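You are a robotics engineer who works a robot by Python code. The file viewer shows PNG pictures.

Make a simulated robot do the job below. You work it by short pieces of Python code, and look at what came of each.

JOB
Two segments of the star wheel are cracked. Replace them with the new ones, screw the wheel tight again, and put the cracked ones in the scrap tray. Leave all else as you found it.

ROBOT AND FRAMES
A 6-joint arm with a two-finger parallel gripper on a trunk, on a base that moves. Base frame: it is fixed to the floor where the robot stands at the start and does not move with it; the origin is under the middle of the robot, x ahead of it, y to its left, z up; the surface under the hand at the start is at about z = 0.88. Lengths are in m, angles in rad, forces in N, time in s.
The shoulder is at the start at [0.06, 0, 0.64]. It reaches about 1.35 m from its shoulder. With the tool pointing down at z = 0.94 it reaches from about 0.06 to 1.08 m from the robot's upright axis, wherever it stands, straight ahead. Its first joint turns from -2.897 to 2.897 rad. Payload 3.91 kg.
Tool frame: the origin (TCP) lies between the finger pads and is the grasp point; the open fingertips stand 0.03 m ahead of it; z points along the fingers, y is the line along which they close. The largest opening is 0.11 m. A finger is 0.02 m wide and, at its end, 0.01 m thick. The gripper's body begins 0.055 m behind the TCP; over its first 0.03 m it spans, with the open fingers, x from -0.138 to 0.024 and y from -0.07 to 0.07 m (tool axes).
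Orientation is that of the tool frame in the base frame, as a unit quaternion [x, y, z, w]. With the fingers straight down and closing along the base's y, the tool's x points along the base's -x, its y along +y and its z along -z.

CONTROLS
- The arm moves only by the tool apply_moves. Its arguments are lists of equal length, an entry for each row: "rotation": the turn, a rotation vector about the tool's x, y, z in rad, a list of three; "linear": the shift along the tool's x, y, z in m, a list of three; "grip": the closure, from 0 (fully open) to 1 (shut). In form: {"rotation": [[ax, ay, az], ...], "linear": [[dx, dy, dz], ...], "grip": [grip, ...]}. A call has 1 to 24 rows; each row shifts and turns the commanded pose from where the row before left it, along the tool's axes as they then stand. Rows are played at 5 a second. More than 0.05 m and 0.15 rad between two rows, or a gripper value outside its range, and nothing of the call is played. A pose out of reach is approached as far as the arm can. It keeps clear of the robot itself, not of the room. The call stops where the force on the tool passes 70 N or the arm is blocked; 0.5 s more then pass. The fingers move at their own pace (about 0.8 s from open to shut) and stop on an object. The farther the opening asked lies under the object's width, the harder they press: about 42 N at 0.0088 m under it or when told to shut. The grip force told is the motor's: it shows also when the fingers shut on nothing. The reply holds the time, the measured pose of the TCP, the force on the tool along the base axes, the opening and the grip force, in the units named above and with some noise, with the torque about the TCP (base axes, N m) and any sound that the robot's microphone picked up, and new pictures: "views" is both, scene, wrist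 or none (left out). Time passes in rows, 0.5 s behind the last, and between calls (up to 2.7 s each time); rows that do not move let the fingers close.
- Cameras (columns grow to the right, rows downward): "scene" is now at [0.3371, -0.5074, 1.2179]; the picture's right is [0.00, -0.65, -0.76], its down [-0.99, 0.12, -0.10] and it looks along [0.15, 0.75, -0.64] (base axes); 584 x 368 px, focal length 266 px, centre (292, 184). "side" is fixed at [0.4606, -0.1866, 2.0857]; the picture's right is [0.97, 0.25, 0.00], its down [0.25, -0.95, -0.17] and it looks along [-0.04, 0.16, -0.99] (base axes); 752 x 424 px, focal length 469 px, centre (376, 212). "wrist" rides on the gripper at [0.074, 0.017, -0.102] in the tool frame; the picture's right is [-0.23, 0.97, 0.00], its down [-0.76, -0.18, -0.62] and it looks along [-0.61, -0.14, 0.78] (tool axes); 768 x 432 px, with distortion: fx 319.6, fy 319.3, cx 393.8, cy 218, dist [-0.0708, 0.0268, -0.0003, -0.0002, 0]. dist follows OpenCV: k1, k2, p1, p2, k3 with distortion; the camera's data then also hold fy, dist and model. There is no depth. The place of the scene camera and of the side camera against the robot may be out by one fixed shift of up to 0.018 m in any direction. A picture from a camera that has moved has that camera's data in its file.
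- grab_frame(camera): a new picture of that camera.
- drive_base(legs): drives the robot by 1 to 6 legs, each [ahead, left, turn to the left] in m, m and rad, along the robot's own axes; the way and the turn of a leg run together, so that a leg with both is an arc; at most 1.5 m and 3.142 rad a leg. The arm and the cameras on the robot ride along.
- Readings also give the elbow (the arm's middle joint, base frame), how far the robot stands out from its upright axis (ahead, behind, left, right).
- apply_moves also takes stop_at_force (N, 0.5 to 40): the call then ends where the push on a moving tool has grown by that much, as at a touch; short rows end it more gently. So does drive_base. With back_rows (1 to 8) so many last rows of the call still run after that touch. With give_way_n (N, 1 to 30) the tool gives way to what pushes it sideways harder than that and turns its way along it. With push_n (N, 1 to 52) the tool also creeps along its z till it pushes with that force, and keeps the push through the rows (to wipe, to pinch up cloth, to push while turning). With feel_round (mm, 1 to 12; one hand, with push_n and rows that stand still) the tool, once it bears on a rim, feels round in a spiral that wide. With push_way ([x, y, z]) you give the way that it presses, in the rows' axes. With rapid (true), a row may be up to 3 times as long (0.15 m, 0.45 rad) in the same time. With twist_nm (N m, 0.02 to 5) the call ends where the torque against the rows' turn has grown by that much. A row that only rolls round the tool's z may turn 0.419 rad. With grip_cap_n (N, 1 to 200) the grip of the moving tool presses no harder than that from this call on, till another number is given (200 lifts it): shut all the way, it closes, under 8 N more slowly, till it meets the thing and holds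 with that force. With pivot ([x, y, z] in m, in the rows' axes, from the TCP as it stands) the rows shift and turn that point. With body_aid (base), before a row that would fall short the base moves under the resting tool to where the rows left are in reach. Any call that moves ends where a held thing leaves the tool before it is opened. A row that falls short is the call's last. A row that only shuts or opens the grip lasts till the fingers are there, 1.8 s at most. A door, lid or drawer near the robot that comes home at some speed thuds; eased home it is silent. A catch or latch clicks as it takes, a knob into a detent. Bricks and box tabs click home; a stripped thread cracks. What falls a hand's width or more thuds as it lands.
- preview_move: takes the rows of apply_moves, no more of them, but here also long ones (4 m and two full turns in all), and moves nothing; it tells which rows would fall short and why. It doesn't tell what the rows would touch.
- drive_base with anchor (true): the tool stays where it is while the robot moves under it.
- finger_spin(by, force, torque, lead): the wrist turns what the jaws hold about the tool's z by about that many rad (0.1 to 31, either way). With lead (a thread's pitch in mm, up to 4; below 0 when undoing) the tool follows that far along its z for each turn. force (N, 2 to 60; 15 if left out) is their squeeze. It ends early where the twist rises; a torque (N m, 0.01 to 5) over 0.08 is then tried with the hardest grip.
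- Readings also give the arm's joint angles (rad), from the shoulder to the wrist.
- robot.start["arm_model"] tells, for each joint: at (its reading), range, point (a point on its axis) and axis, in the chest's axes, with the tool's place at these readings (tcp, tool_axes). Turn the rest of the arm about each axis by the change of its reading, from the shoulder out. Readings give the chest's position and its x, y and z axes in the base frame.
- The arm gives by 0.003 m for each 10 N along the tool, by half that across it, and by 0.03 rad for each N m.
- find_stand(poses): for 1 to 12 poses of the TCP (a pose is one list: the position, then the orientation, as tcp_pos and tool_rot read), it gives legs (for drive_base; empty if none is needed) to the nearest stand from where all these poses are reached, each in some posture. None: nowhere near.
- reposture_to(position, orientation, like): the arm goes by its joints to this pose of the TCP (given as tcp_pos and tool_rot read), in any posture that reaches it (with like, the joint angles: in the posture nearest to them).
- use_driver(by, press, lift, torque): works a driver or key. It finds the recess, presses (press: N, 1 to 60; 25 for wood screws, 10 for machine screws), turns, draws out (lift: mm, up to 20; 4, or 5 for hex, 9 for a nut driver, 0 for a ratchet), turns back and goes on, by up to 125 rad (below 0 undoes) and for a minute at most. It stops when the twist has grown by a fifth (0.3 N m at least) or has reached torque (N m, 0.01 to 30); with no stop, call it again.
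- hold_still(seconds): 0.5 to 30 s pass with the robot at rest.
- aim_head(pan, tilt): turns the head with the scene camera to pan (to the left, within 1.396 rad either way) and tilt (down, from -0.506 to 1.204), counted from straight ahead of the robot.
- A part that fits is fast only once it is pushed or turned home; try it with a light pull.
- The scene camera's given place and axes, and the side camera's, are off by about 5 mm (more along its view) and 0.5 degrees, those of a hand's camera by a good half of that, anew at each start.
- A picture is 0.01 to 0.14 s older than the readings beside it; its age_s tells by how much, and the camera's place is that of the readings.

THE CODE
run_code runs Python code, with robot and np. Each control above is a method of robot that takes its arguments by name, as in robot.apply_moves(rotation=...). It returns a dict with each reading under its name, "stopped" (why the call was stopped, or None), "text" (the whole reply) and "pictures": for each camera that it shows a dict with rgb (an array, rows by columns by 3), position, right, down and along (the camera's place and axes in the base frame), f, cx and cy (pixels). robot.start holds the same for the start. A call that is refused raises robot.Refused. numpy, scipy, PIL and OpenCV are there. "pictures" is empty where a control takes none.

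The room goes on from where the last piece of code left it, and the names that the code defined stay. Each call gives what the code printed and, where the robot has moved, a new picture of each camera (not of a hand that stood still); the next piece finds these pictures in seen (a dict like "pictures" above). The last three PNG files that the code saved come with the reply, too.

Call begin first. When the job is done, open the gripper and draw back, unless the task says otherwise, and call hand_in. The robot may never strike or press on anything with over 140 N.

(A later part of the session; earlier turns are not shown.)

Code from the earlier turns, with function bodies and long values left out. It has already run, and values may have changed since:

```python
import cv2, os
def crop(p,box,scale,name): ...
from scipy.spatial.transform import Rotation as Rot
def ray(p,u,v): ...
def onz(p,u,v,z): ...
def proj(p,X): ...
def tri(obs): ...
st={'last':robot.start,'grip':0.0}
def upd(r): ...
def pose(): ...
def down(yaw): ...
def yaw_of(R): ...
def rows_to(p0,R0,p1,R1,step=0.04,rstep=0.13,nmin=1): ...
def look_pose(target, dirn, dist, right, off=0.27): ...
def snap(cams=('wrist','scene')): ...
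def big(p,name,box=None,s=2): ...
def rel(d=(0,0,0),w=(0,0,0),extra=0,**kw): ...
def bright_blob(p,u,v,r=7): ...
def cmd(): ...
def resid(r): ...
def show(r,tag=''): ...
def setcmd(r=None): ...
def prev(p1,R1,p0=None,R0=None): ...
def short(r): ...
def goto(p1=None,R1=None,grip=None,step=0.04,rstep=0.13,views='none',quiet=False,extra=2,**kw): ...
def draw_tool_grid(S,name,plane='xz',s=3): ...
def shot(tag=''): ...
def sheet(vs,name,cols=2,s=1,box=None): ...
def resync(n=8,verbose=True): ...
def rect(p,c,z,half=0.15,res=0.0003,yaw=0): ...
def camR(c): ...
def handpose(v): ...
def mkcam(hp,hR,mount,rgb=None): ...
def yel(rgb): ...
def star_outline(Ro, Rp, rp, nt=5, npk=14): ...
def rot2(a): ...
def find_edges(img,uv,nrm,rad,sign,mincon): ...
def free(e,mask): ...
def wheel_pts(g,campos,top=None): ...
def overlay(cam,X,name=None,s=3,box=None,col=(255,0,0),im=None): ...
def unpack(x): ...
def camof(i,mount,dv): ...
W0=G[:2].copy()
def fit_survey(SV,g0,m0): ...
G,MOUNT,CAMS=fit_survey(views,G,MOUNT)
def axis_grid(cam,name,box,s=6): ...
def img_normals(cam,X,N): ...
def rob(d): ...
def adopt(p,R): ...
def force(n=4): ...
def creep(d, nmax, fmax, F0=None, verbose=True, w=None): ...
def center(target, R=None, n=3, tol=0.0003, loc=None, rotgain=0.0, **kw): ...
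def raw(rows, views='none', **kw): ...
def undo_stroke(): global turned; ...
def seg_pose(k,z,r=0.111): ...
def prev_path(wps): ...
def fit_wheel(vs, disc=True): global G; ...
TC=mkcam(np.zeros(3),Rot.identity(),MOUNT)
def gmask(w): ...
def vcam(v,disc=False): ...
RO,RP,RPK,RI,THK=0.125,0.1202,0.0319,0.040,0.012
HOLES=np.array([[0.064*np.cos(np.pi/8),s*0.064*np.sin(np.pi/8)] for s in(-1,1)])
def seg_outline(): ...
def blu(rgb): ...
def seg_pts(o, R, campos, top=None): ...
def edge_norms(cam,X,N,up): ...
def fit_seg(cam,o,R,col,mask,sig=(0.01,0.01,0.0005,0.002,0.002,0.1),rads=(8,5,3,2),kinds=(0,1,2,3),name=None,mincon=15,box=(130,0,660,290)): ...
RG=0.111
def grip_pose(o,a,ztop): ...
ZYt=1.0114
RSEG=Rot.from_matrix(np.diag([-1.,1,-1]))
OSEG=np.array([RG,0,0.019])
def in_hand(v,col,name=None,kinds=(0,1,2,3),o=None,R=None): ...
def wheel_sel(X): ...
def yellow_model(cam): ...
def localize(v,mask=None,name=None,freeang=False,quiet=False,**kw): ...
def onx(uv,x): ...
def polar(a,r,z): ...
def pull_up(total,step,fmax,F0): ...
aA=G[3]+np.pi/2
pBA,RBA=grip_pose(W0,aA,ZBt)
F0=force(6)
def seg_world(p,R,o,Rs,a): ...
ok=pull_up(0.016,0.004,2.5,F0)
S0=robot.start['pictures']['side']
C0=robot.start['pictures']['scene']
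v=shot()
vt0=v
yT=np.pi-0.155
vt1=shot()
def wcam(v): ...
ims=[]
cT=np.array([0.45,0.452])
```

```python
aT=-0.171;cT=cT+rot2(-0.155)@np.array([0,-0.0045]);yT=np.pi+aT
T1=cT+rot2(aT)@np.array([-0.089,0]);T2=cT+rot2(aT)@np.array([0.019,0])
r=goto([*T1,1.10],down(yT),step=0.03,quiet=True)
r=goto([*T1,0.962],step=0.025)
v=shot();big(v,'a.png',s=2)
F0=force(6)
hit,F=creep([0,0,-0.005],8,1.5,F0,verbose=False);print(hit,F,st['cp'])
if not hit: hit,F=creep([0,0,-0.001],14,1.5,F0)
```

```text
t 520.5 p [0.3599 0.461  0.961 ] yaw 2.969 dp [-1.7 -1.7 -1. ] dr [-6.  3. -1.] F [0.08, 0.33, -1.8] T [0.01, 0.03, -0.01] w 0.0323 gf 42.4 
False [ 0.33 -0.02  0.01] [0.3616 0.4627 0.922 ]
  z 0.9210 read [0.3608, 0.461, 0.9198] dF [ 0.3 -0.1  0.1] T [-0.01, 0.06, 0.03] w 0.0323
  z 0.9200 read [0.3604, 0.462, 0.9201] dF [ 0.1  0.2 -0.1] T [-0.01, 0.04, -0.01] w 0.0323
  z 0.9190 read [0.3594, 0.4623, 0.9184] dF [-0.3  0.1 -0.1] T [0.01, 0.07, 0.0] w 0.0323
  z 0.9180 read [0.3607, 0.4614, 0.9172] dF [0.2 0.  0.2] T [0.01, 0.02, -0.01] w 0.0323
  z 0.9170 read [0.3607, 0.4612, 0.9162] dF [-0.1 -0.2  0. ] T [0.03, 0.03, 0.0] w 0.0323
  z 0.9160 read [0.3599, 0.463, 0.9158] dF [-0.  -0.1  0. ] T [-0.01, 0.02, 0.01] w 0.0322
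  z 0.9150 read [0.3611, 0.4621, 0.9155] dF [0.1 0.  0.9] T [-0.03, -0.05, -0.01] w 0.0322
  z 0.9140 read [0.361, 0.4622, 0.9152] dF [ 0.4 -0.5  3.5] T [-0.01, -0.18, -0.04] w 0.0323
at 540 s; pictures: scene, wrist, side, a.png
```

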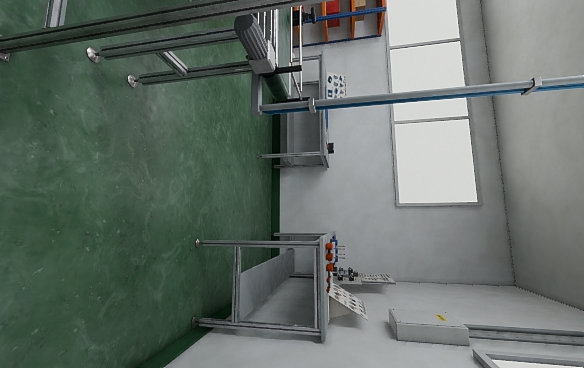

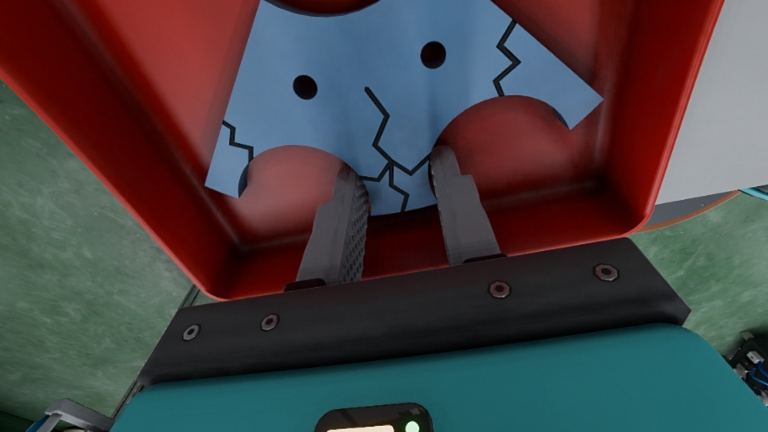

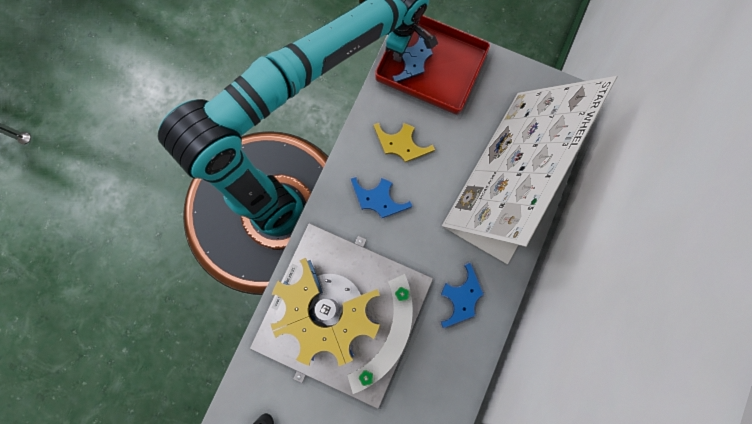

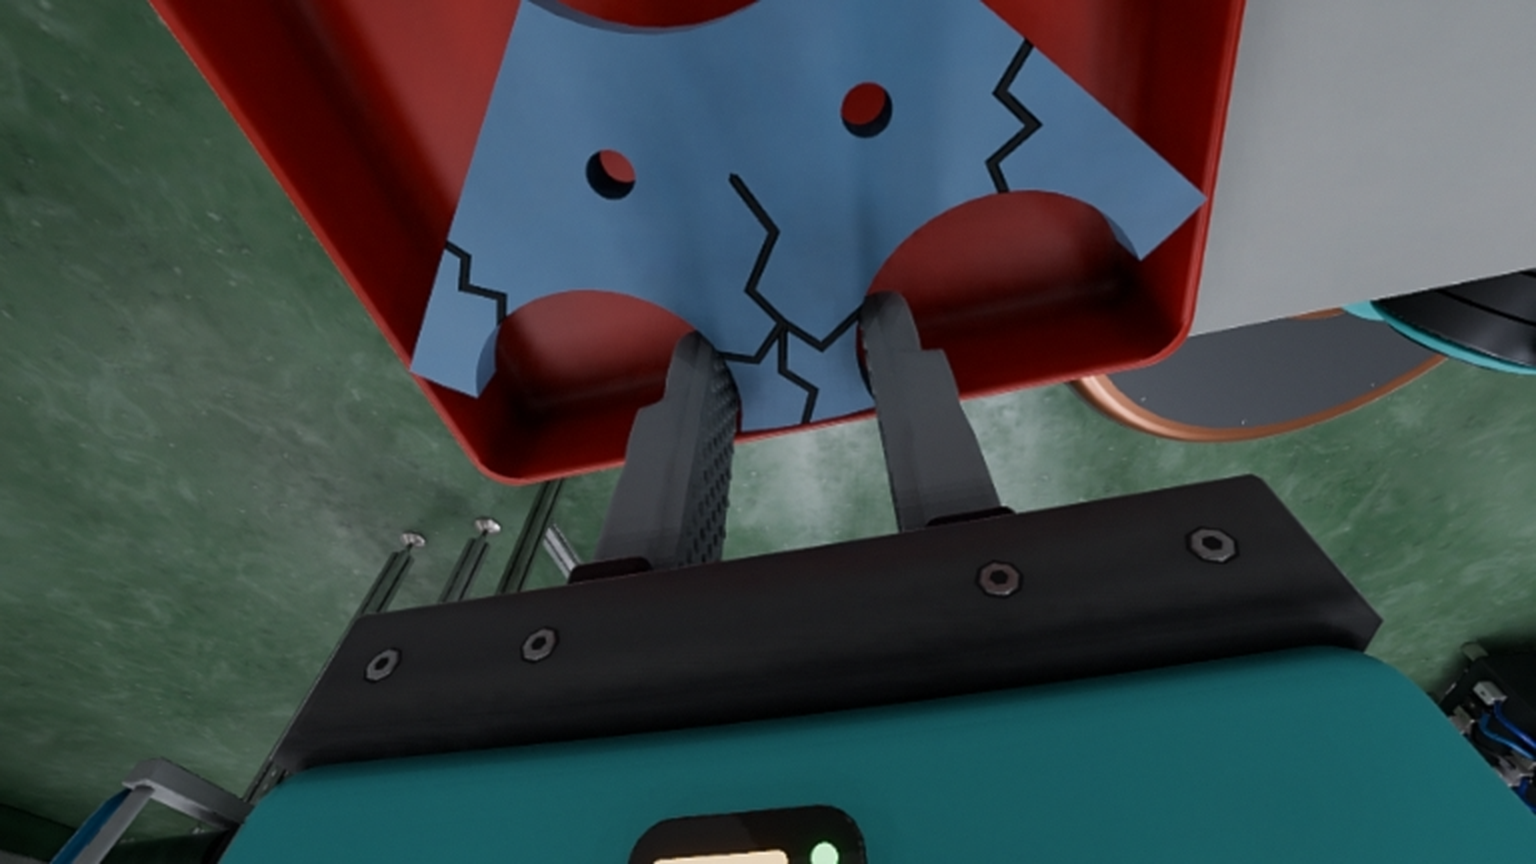

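```python
r=goto([*T1,0.915],quiet=True)
r=goto(grip=0.55,extra=3)
r=goto([*T1,0.97],step=0.015,quiet=True)
r=goto([*T1,1.08],quiet=True)
ZT=0.8798
def seg_from_holes(h1,h2,tip):
    m=(h1+h2)/2;d=h2-h1;u=np.array([-d[1],d[0]]);u/=np.linalg.norm(u)
    if u@(tip-m)<0:u=-u
    return m-HOLES[0,0]*u,np.arctan2(u[1],u[0])
f_=lambda uv:onz(S0,*uv,ZT+0.012)[:2]+[-0.004,0.005]
o1,a1=seg_from_holes(f_((367.3,198.3)),f_((384.8,206)),f_((386,180)))
o2,a2=seg_from_holes(f_((471.3,290.3)),f_((463.8,308.6)),f_((443,289)))
print(o1,a1,o2,a2)
p1,R1=grip_pose(o1,a1,ZT+0.012)
r=goto(p1+[0,0,0.15],R1,step=0.03)
r=goto(p1+[0,0,0.07],R1,step=0.02)
def find_on_table(o,a,col,name=None,rads=(14,10,6,3,2)):
    v=shot();cam=wcam(v)
    ow,Rw=fit_seg(cam,np.r_[o,ZT+0.012],Rot.from_euler('z',a),col,gmask(v['w']),sig=(0.01,0.01,0.002,0.003,0.003,0.1),rads=rads,name=name)
    an=Rw.as_euler('xyz')[2];print('  ',ow,Rw.as_euler('xyz'));return ow[:2],an
o1,a1=find_on_table(o1,a1,blu,'a.png')
```

```text
t 541.8 p [0.3603 0.4619 0.9148] yaw 2.969 dp [-1.3 -0.8 -0.2] dr [-6.  1. -1.] F [0.09, 0.01, -0.05] T [-0.01, -0.03, -0.05] w 0.0493 gf 0.1 
[ 0.389  -0.0161] 1.4027520138554754 [ 0.7408 -0.1503] 2.972039115372794
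 t 548.3 p [0.4076 0.0931 1.0602] yaw 1.409 dp [ 0.1 -0.2 -0.6] dr [ 3. -0.  7.] F [-0.08, -0.53, -0.04] T [0.0, 0.0, 0.0] w 0.0493 gf 0.0 
 t 549.8 p [0.4064 0.0938 0.9804] yaw 1.409 dp [-1.1  0.5 -0.4] dr [ 3. -0.  7.] F [0.35, -0.26, -0.44] T [0.0, -0.01, 0.01] w 0.0493 gf 0.0 
seg n 105 med|e| 0.07 out 1 delta [-1.6 -1.3 -0.8  0.9 -0.6 -5.6]
   [ 0.3895 -0.0178  0.8909] [ 0.0009 -0.0006  1.3971]
at 550 s; pictures: scene, wrist, side, a.png
```

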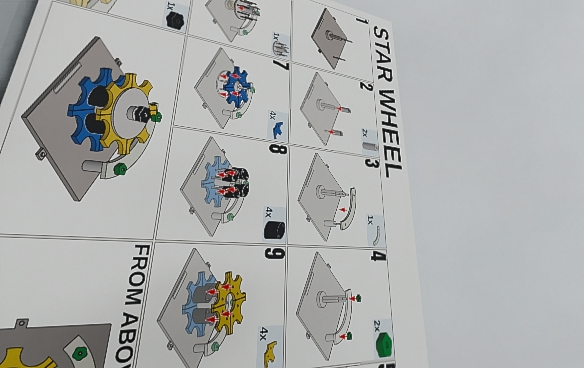

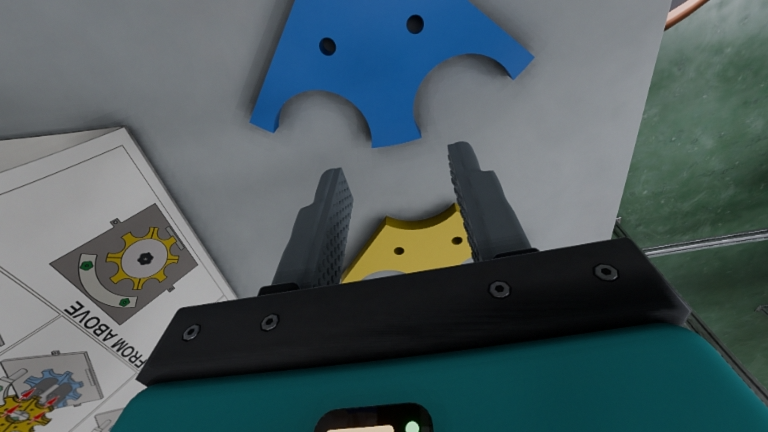

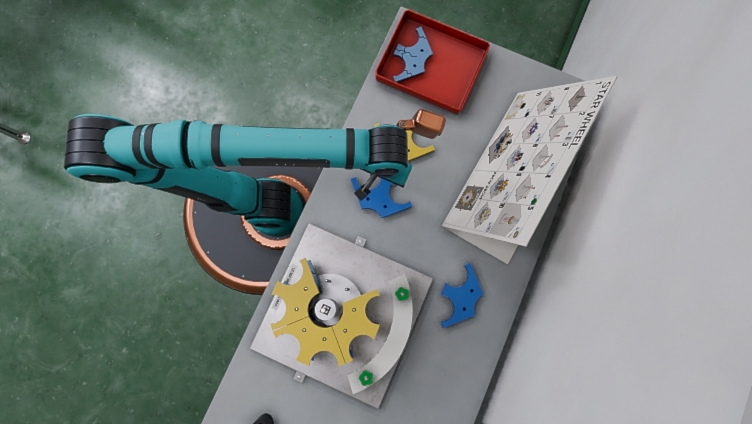

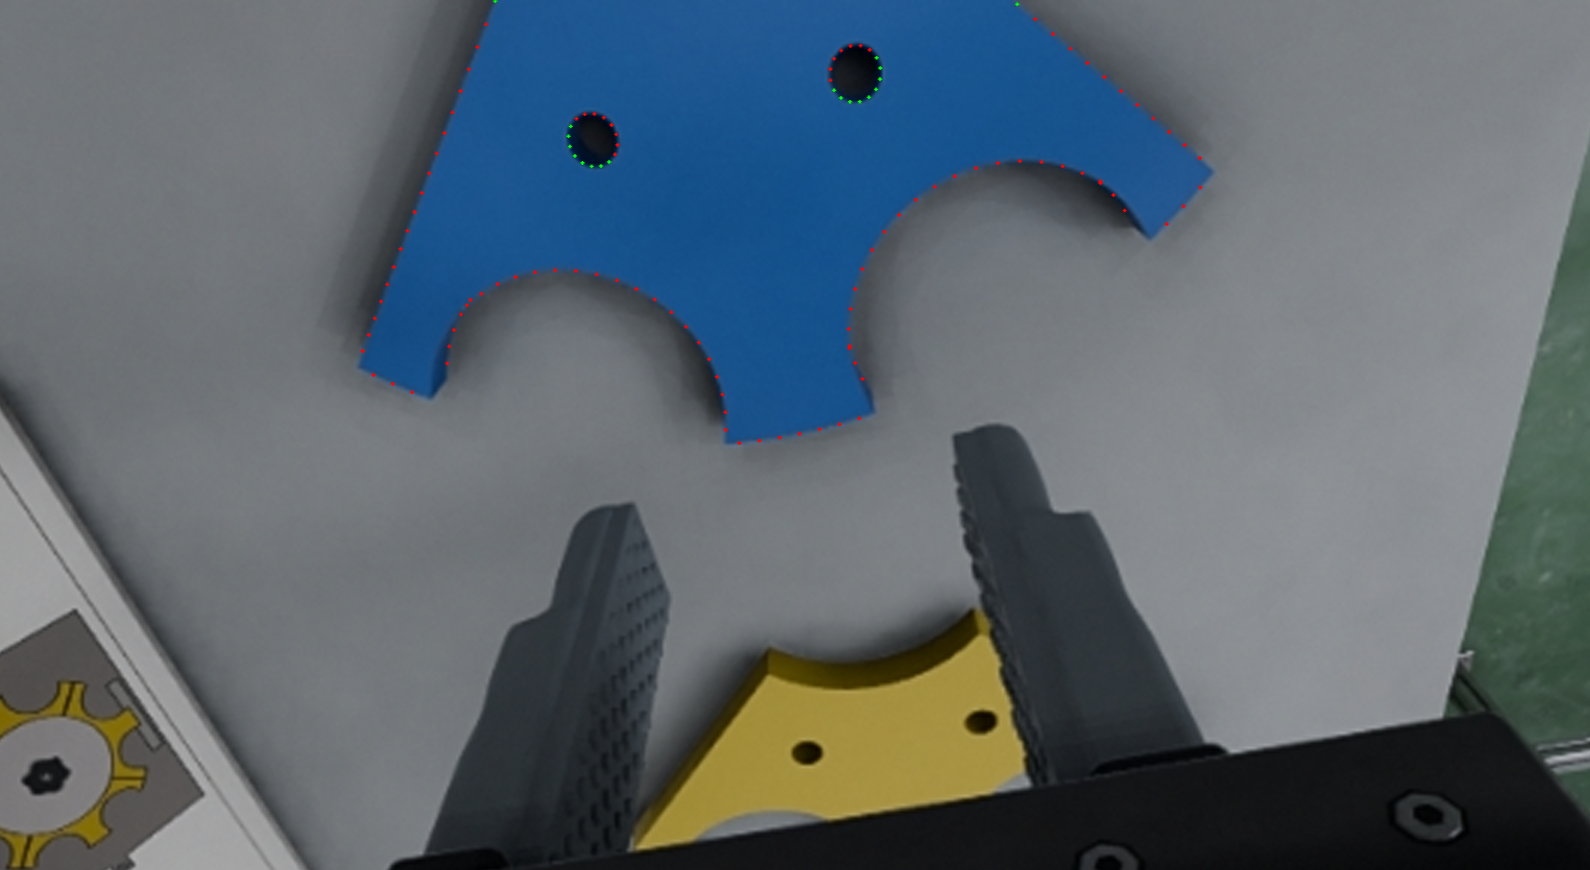

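```python
def pick_seg(o,a,col,name=None):
    p1,R1=grip_pose(o,a,ZT+0.012);p1[2]=0.9115
    goto(p1+[0,0,0.016],R1,step=0.015,quiet=True,grip=0.55)
    for i in range(2):
        v=shot();oh,Rh_=in_hand(v,col,o=OSEG+[0,0,0.016])
        e=oh+Rh_.apply([RG,0,0]);ea=(RSEG.inv()*Rh_).as_rotvec()[2]
        print('  grip point in tool',(e*1000).round(1),'yaw err',round(ea,4))
        if np.hypot(e[0],e[1])<0.0005 and abs(ea)<0.005: break
        p,R=cmd();goto(p+R.apply([e[0],e[1],0]),Rot.from_euler('z',ea)*R,quiet=True)
    F0=force(6);dz=e[2]-0.0195
    hit,F=creep([0,0,-dz/4],4,2.0,F0,verbose=False);print('  down',hit,F.round(1),st['cp'])
    if hit: goto(cmd()[0]+[0,0,0.0015],quiet=True)
    goto(grip=0.67,extra=2,quiet=True);r=goto(grip=1.0,extra=6)
    pull_up(0.006,0.003,5,F0)
    goto(cmd()[0]+[0,0,0.04],step=0.01,quiet=True)
    v=shot();return in_hand(v,col,name)
oh,Rh_=pick_seg(o1,a1,blu,'a.png')
```

```text
seg n 111 med|e| 0.08 out 4 delta [-0.2 -1.5 -1.1  0.4 -2.2 -3.1]
  in hand: holes [[0.0522, -0.0259, 0.0362], [0.052, 0.0231, 0.0362]] rot mrad [ 0. -2. -3.]
  grip point in tool [ 0.2 -1.6 36.1] yaw err -0.0031
seg n 112 med|e| 0.09 out 4 delta [ 0.5  0.2 -1.3  0.6 -1.4 -2.9]
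  in hand: holes [[0.0515, -0.0243, 0.0363], [0.0513, 0.0247, 0.0363]] rot mrad [ 1. -1. -3.]
  grip point in tool [-0.5  0.1 36.2] yaw err -0.0029
  down False [-0.1  0.  -0.1] [0.4102 0.091  0.9108]
 t 561.7 p [0.4102 0.0909 0.9109] yaw 1.391 dp [-0.  -0.1  0.1] dr [ 2.  4. -3.] F [0.02, -0.06, -0.14] T [0.01, 0.02, 0.01] w 0.0321 gf 41.5 
   [0.4092, 0.0907, 0.9119] [ 0.1  0.  -0.9] [0.04, 0.0, 0.02] 0.0321
   [0.4094, 0.0884, 0.9163] [-0.1 -0.1 -1.2] [0.04, -0.03, 0.0] 0.0321
seg n 99 med|e| 0.15 out 3 delta [-0.2 -0.2 -0.8 -0.6 -2.8  0.7]
  in hand: holes [[0.0521, -0.0247, 0.0198], [0.0521, 0.0243, 0.0199]] rot mrad [-1. -3.  1.]
at 566 s; pictures: scene, wrist, side, a.png
```

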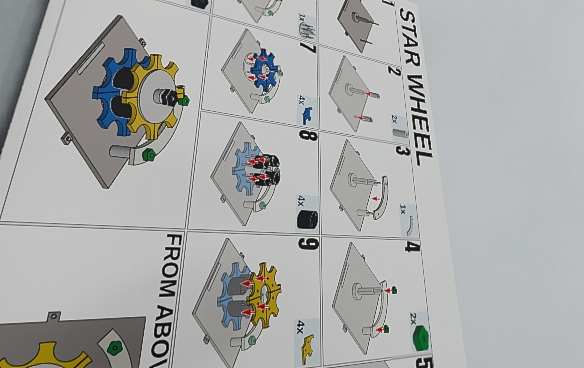

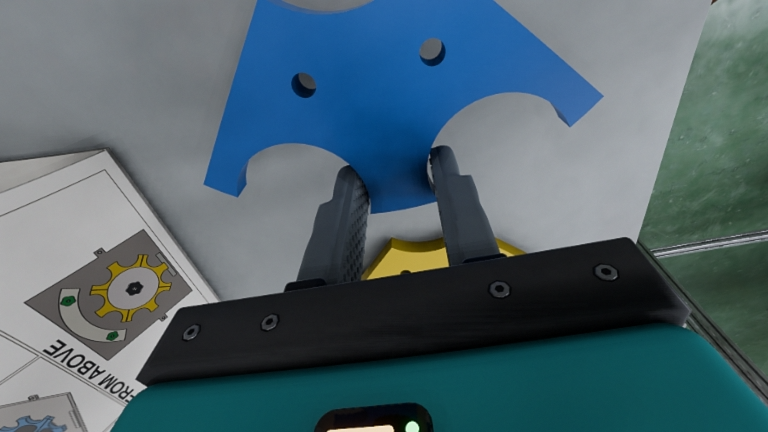

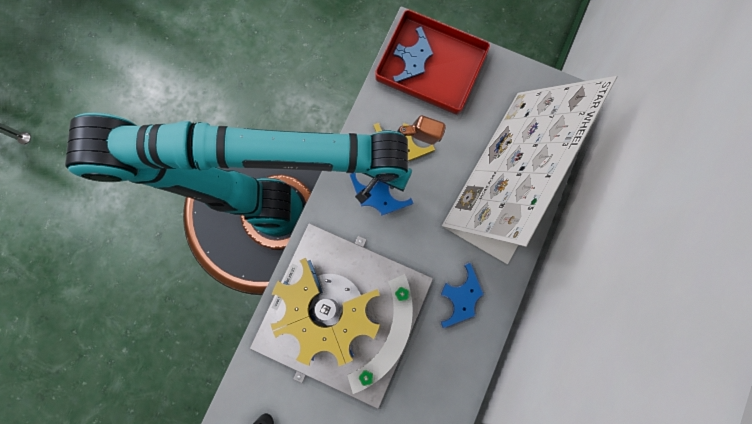

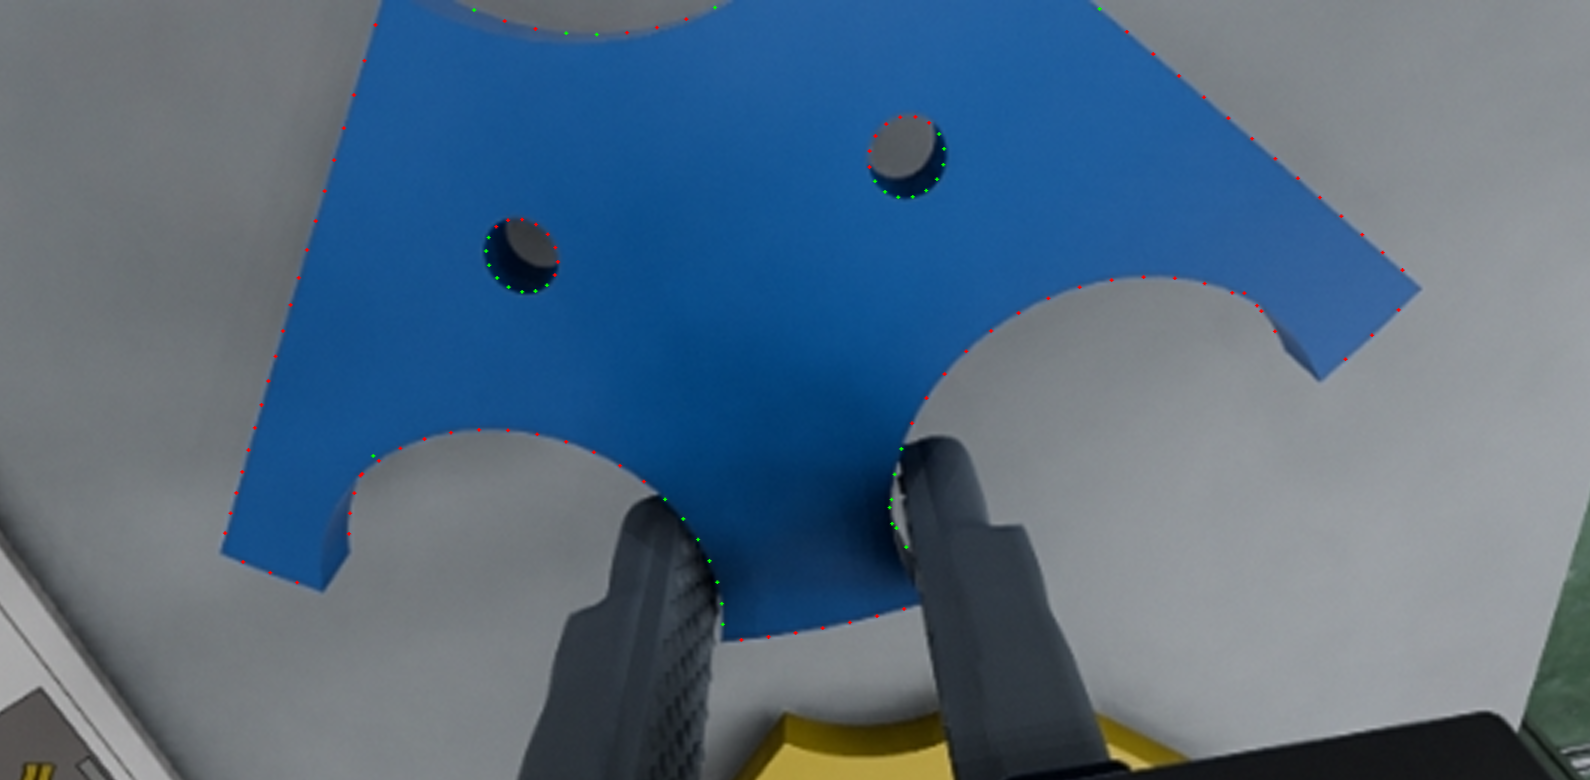

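```python
def held_mask(o,R):
    b=np.arccos((RO**2+RP**2-RPK**2)/(2*RO*RP)); g=np.arccos((RP**2+RPK**2-RO**2)/(2*RP*RPK))
    u=lambda a:np.array([np.cos(a),np.sin(a)])
    P=[r*u(-np.pi/4) for r in np.linspace(RI,RO,8)]
    for a in(-np.pi/8,np.pi/8): P+=[RP*u(a)-RPK*u(a+t) for t in np.linspace(g,-g,16)]
    P+=[r*u(np.pi/4) for r in np.linspace(RO,RI,8)]+[RI*u(a) for a in np.linspace(np.pi/4,-np.pi/4,8)]
    m=np.zeros((432,768),np.uint8)
    for z in(0,-THK/2,-THK): cv2.fillPoly(m,[proj(TC,o+R.apply(np.c_[P,np.full(len(P),z)])).round().astype(np.int32)],1)
    return cv2.dilate(m,np.ones((7,7),np.uint8))
def align_seg(a,oh,Rh_,n=5,rad_bias=0.0002,name=None):
    m=held_mask(oh,Rh_)
    for i in range(n):
        v=shot();p,R=localize(v,mask=m,freeang=True,name=name);an=a+0.5*v['dth']
        hc,tgt,Rw=seg_world(p,R,oh,Rh_,an);e=tgt+rad_bias*np.array([np.cos(an),np.sin(an)])-hc[:2]
        ea=-(Rot.from_euler('z',an).inv()*Rw).as_rotvec()[2]
        if np.linalg.norm(e)<0.0004 and abs(ea)<0.004: return True
        if i==n-1: return False
        pc,Rc=cmd();dR=Rot.from_euler('z',ea*0.8 if abs(ea)>0.003 else 0)
        goto(pc+np.r_[e*0.8,0]+(dR.apply(p-hc)-(p-hc)),dR*Rc,quiet=True,extra=3)
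pYA,RYA=grip_pose(W0,aA,ZYt)
r=goto(np.r_[cmd()[0][:2],1.09],step=0.025,quiet=True)
r=goto(np.r_[pYA[:2],1.09],RYA,step=0.025,quiet=True)
r=goto(np.r_[pYA[:2],1.0475],RYA,step=0.01)
print(align_seg(aA,oh,Rh_,name='a.png'))
```

```text
t 571.5 p [ 0.3721 -0.1372  1.0458] yaw 1.418 dp [-0.7 -1.7 -1.7] dr [ 0.  0. -4.] F [0.16, -0.04, -1.3] T [0.05, -0.02, 0.0] w 0.0321 gf 42.0 
loc n 41 e 0.15 true-cmd [-0.23 -0.84 -1.37] [-1.9 -1.5 -1.8] vs readings [ 0.8  0.1  0.1 -1.2 -1.3  0.3 -0.5]
  holes off (radial,tang) mm [-1.15 -0.05] top z 1.0264 rot mrad [-2.3 -1.1 -0.9]
loc n 38 e 0.09 true-cmd [-0.03 -0.81 -1.42] [-1.2 -1.5 -3.3] vs readings [ 0.4  0.3 -1.  -0.9 -1.   0.2 -2.1]
  holes off (radial,tang) mm [ 0.01 -0.08] top z 1.0263 rot mrad [-2.3 -1.8 -1.6]
True
at 573 s; pictures: scene, wrist, side, a.png
```

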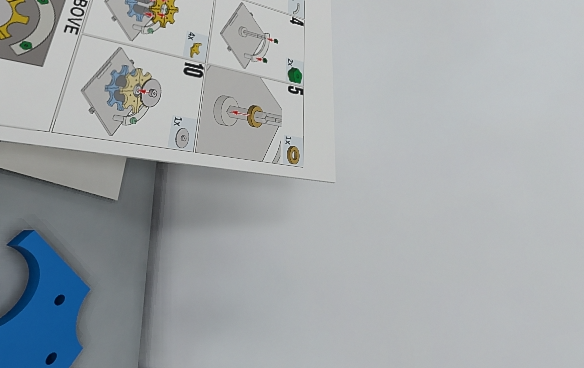

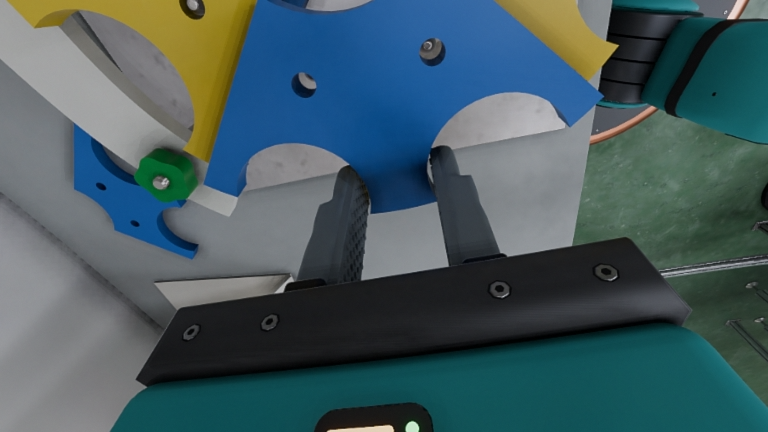

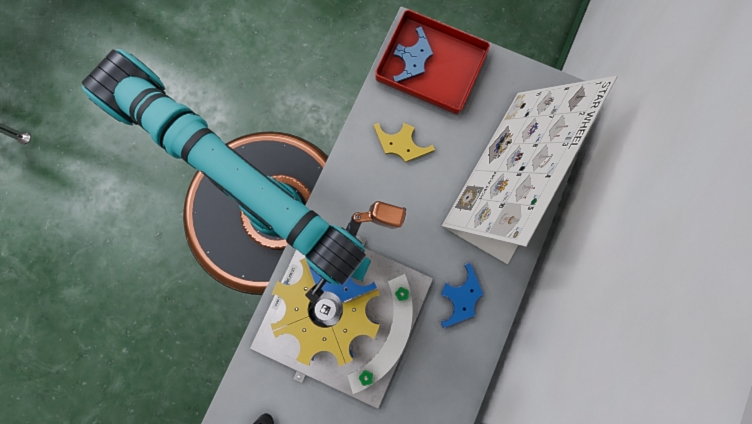

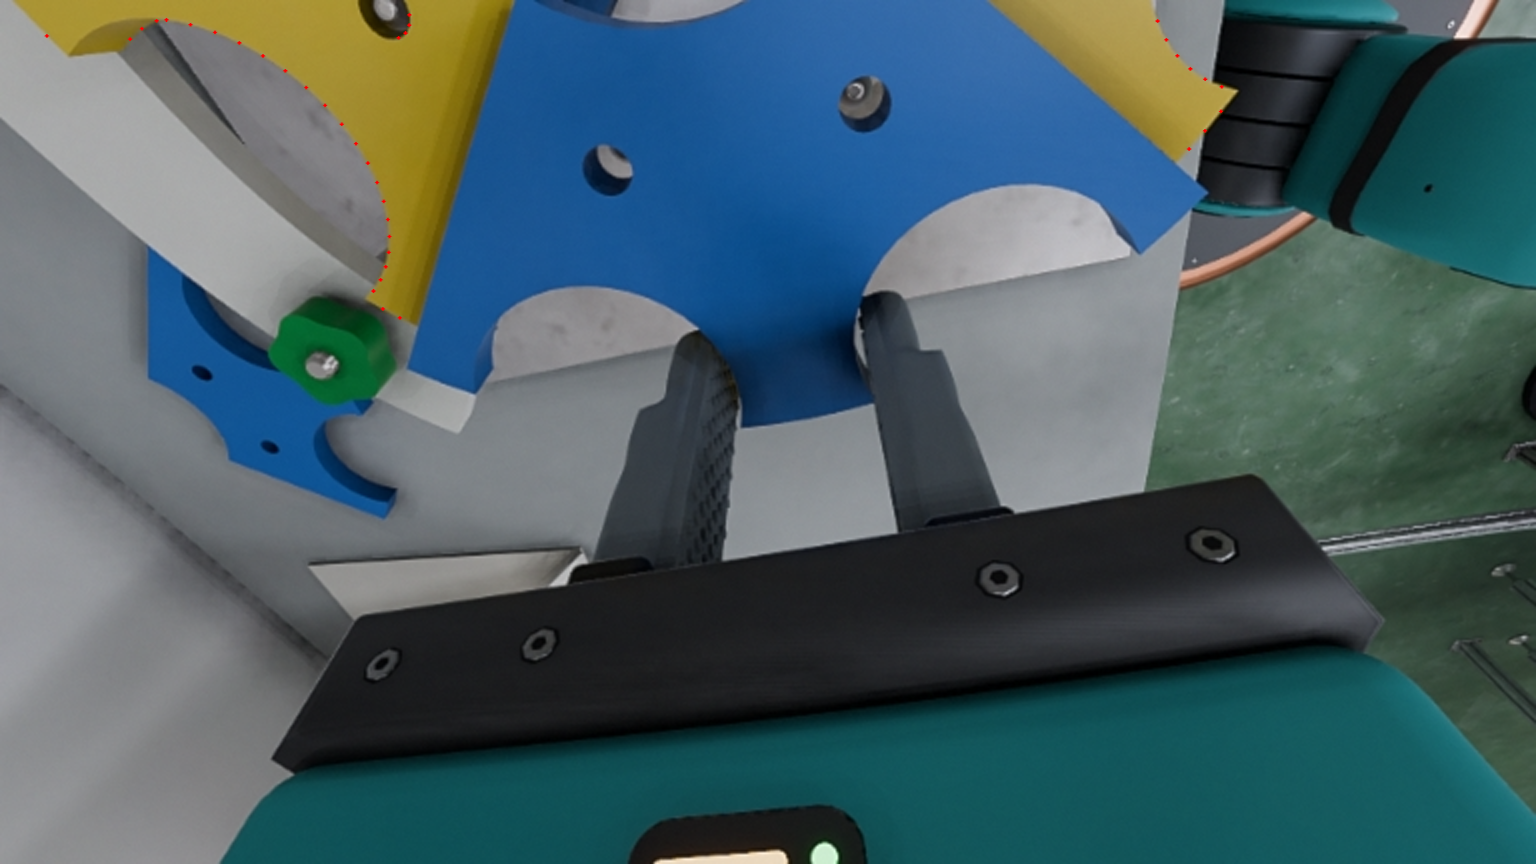

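```python
F0=force(8)
hit,F=creep([0,0,-0.0015],12,2.5,F0);print(hit)
v=shot();big(v,'a.png',s=2);in_hand(v,blu,kinds=(0,))
```

```text
z 1.0460 read [0.3729, -0.1359, 1.0443] dF [ 0.  -0.3 -0.3] T [-0.02, 0.02, 0.0] w 0.0321
  z 1.0445 read [0.3721, -0.1366, 1.0442] dF [ 0.1 -0.1 -0.5] T [0.03, 0.02, 0.01] w 0.0321
  z 1.0430 read [0.3719, -0.1354, 1.0426] dF [-0.3  0.2 -0.4] T [0.06, 0.01, -0.01] w 0.0321
  z 1.0415 read [0.3721, -0.1344, 1.0421] dF [-0.3 -0.1 -0.1] T [0.0, -0.02, -0.01] w 0.0321
  z 1.0400 read [0.3724, -0.1353, 1.0386] dF [ 0.2 -0.2 -0.4] T [-0.01, 0.04, 0.03] w 0.0321
  z 1.0385 read [0.3717, -0.1359, 1.0373] dF [0.1 0.1 0.1] T [0.02, -0.03, 0.03] w 0.0321
  z 1.0370 read [0.3719, -0.1371, 1.0364] dF [ 0.3  0.  -0.2] T [0.02, -0.03, 0.0] w 0.0321
  z 1.0355 read [0.3727, -0.1355, 1.0359] dF [ 0.2 -0.2 -0.2] T [0.04, -0.01, -0.01] w 0.0321
  z 1.0340 read [0.3729, -0.1355, 1.0346] dF [ 0.1  0.4 -0.2] T [0.02, 0.01, 0.03] w 0.0321
  z 1.0325 read [0.3714, -0.1361, 1.0322] dF [ 0.1  0.  -0.2] T [0.01, 0.01, 0.02] w 0.0321
  z 1.0310 read [0.372, -0.136, 1.0309] dF [0.2 0.  0.1] T [0.06, -0.03, -0.02] w 0.0321
  z 1.0295 read [0.372, -0.1359, 1.0296] dF [ 0.7  0.  -0.1] T [0.02, -0.02, 0.0] w 0.0321
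False
seg n 45 med|e| 0.06 out 1 delta [-0.4 -0.1 -0.4 -0.   3.1  0.1]
  in hand: holes [[0.0523, -0.0246, 0.0194], [0.0523, 0.0244, 0.0194]] rot mrad [-0.  3.  0.]
at 589 s; pictures: scene, wrist, side, a.png
```

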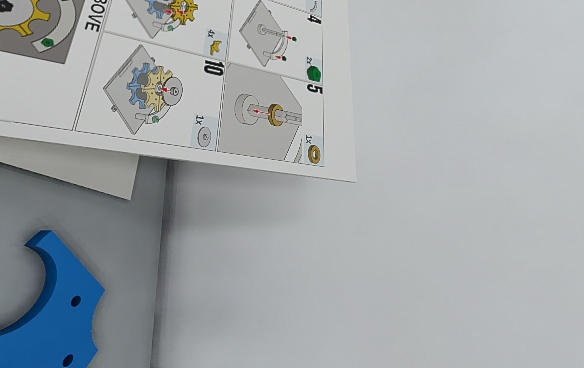

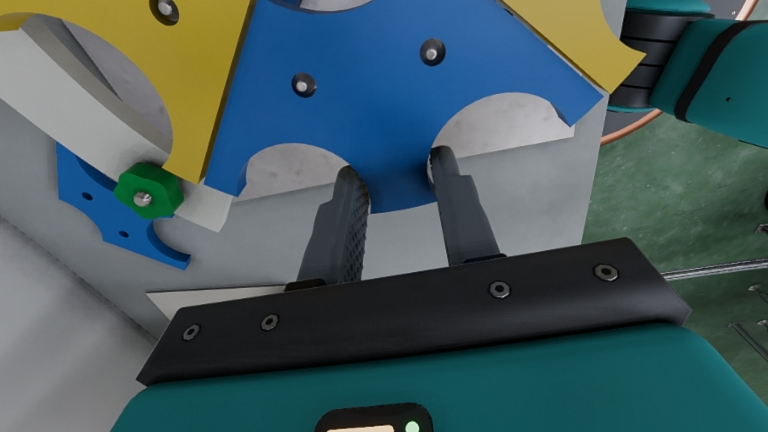

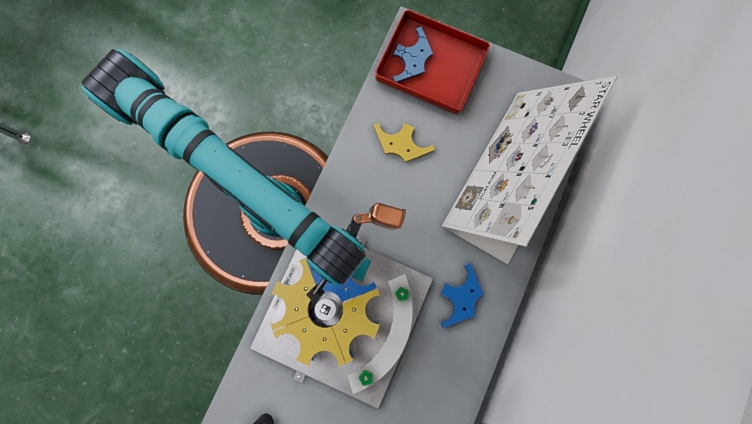

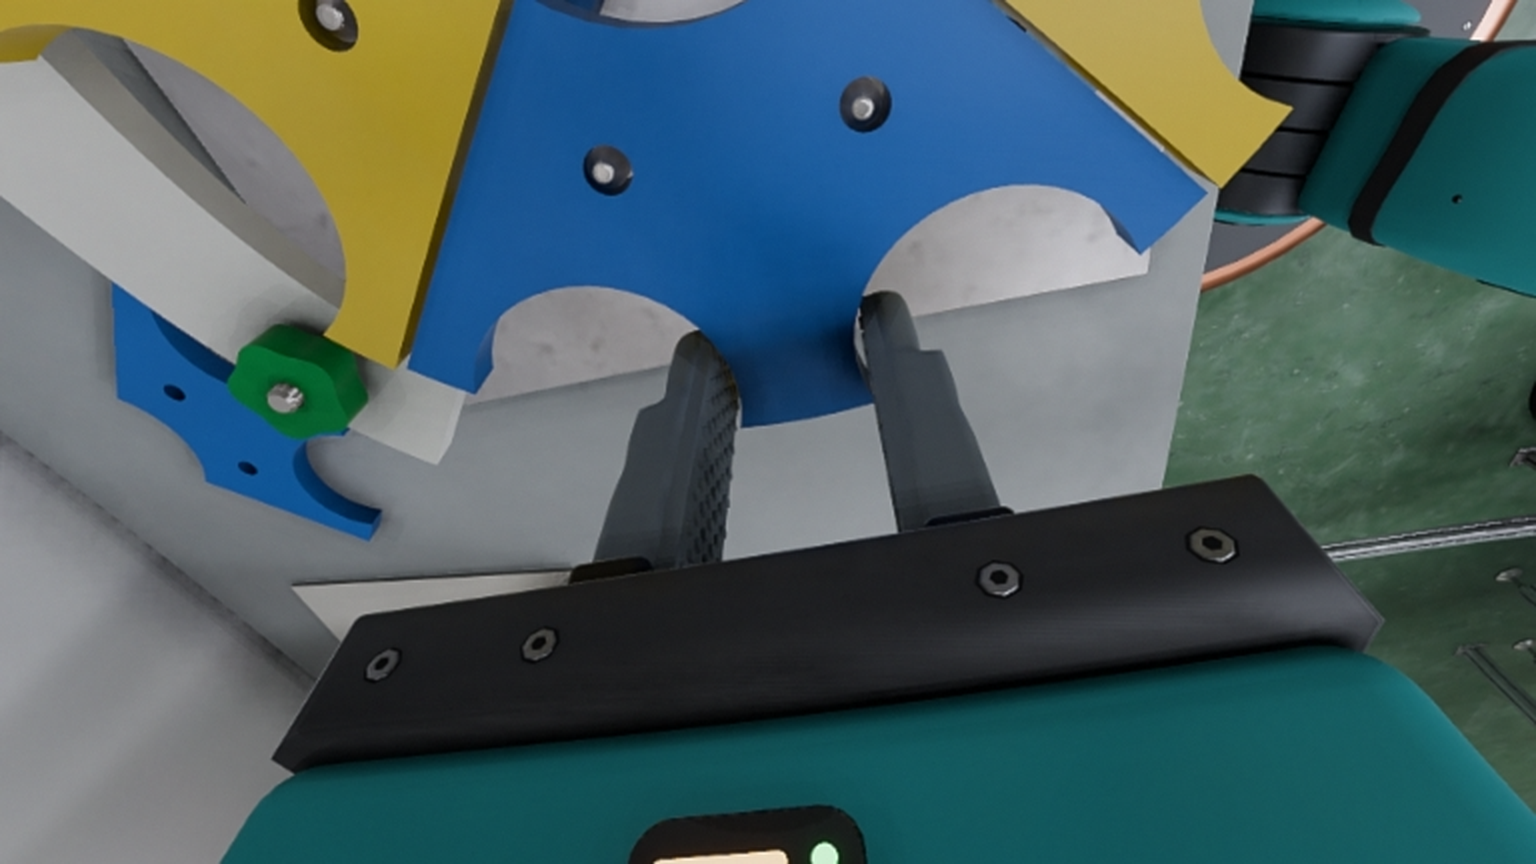

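```python
hit,F=creep([0,0,-0.004],14,3.5,F0);print(hit)
if not hit:
    hit,F=creep([0,0,-0.0015],8,3.0,F0);print(hit)
if not hit:
    hit,F=creep([0,0,-0.001],8,3.0,F0);print(hit)
v=shot();big(v,'a.png',s=2);p,R=localize(v,mask=held_mask(oh,Rh_),freeang=True);seg_world(p,R,*in_hand(v,blu,kinds=(0,)),aA)
```

```text
z 1.0255 read [0.3732, -0.1353, 1.0247] dF [ 0.3 -0.1 -0.3] T [0.03, -0.01, -0.02] w 0.0321
  z 1.0215 read [0.3725, -0.1361, 1.0208] dF [ 0.1  0.1 -0.3] T [0.06, -0.02, -0.01] w 0.0321
  z 1.0175 read [0.3715, -0.1344, 1.0167] dF [ 0.1 -0.4 -0.5] T [0.01, -0.03, -0.02] w 0.0321
  z 1.0135 read [0.372, -0.1357, 1.0133] dF [ 0.1 -0.1 -0.2] T [0.03, -0.02, 0.02] w 0.0321
  z 1.0095 read [0.3729, -0.1366, 1.0085] dF [ 0.2  0.2 -0.1] T [-0.01, -0.04, 0.01] w 0.0321
  z 1.0055 read [0.3723, -0.1367, 1.0061] dF [ 0.2 -0.  -0.8] T [0.01, 0.02, -0.01] w 0.0321
  z 1.0015 read [0.3713, -0.1356, 1.0017] dF [-0.1 -0.1 -0.2] T [0.05, 0.02, 0.01] w 0.0321
  z 0.9975 read [0.3731, -0.1358, 0.9972] dF [ 0.1 -0.4 -0.4] T [0.04, 0.0, 0.0] w 0.0321
  z 0.9935 read [0.3729, -0.136, 0.9925] dF [ 0.8 -0.  -0.1] T [0.04, -0.01, 0.08] w 0.0321
  z 0.9895 read [0.3717, -0.1354, 0.988] dF [ 0.1  0.3 -0.5] T [0.03, -0.02, 0.0] w 0.0321
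  z 0.9855 read [0.3725, -0.1362, 0.985] dF [ 0.   0.2 -0.4] T [0.03, -0.04, 0.02] w 0.0321
  z 0.9815 read [0.3745, -0.1357, 0.9805] dF [ 0.1  0.1 -0.4] T [0.06, -0.03, 0.0] w 0.0321
  z 0.9775 read [0.372, -0.136, 0.9775] dF [0.4 0.1 0. ] T [0.01, -0.04, 0.03] w 0.0321
  z 0.9735 read [0.3727, -0.1366, 0.9735] dF [ 0.1 -0.2 -0.4] T [0.02, -0.02, 0.0] w 0.0321
False
  z 0.9720 read [0.3724, -0.1364, 0.9716] dF [0.1 0.2 0. ] T [0.04, 0.0, 0.01] w 0.0321
  z 0.9705 read [0.3729, -0.1345, 0.9703] dF [-0.3 -0.  -0.2] T [0.06, 0.02, 0.02] w 0.0321
  z 0.9690 read [0.3722, -0.1347, 0.9682] dF [ 0.1  0.1 -0.4] T [0.03, -0.01, 0.01] w 0.0321
  z 0.9675 read [0.3713, -0.1365, 0.9673] dF [ 0.4  0.1 -0.4] T [0.01, -0.02, 0.06] w 0.0321
  z 0.9660 read [0.3718, -0.1367, 0.9656] dF [0.4 0.1 0.1] T [0.02, -0.04, 0.01] w 0.0321
  z 0.9645 read [0.373, -0.1354, 0.964] dF [ 0.4 -0.1 -0.2] T [0.05, 0.01, 0.03] w 0.0321
  z 0.9630 read [0.3727, -0.1362, 0.9626] dF [-0.4  0.4 -0.2] T [0.04, 0.01, 0.03] w 0.0321
  z 0.9615 read [0.3718, -0.1351, 0.962] dF [-0.1 -0.  -0.3] T [0.01, 0.04, 0.03] w 0.0321
False
  z 0.9605 read [0.3731, -0.1365, 0.961] dF [-0.1  0.1 -0.4] T [0.03, -0.01, 0.03] w 0.0321
  z 0.9595 read [0.3719, -0.1358, 0.9586] dF [-0.2 -0.3 -0.3] T [0.05, -0.02, 0.01] w 0.0321
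  z 0.9585 read [0.3724, -0.1358, 0.958] dF [0.4 0.  1. ] T [-0.03, 0.0, 0.0] w 0.0321
  z 0.9575 read [0.3724, -0.1357, 0.9579] dF [ 0.7 -0.4  2.7] T [-0.06, 0.03, 0.06] w 0.0321
  z 0.9565 read [0.3727, -0.1356, 0.9578] dF [-1.5  0.   5.6] T [-0.15, 0.1, -0.04] w 0.0321
True
loc n 42 e 0.18 true-cmd [-0.29 -0.06  1.5 ] [-6.7  2.2 -4.1] vs readings [ 0.3  0.2 -0.2 -0.7  0.6  0.1  4.6]
seg n 31 med|e| 0.05 out 1 delta [-0.5 -0.1 -0.3 -2.4  3.5 -2.2]
  in hand: holes [[0.0524, -0.0245, 0.0191], [0.0523, 0.0245, 0.0192]] rot mrad [-2.  4. -2.]
  holes off (radial,tang) mm [0.36 0.53] top z 0.9392 rot mrad [-1.2 10.5 -6.3]
at 619 s; pictures: scene, wrist, side, a.png
```

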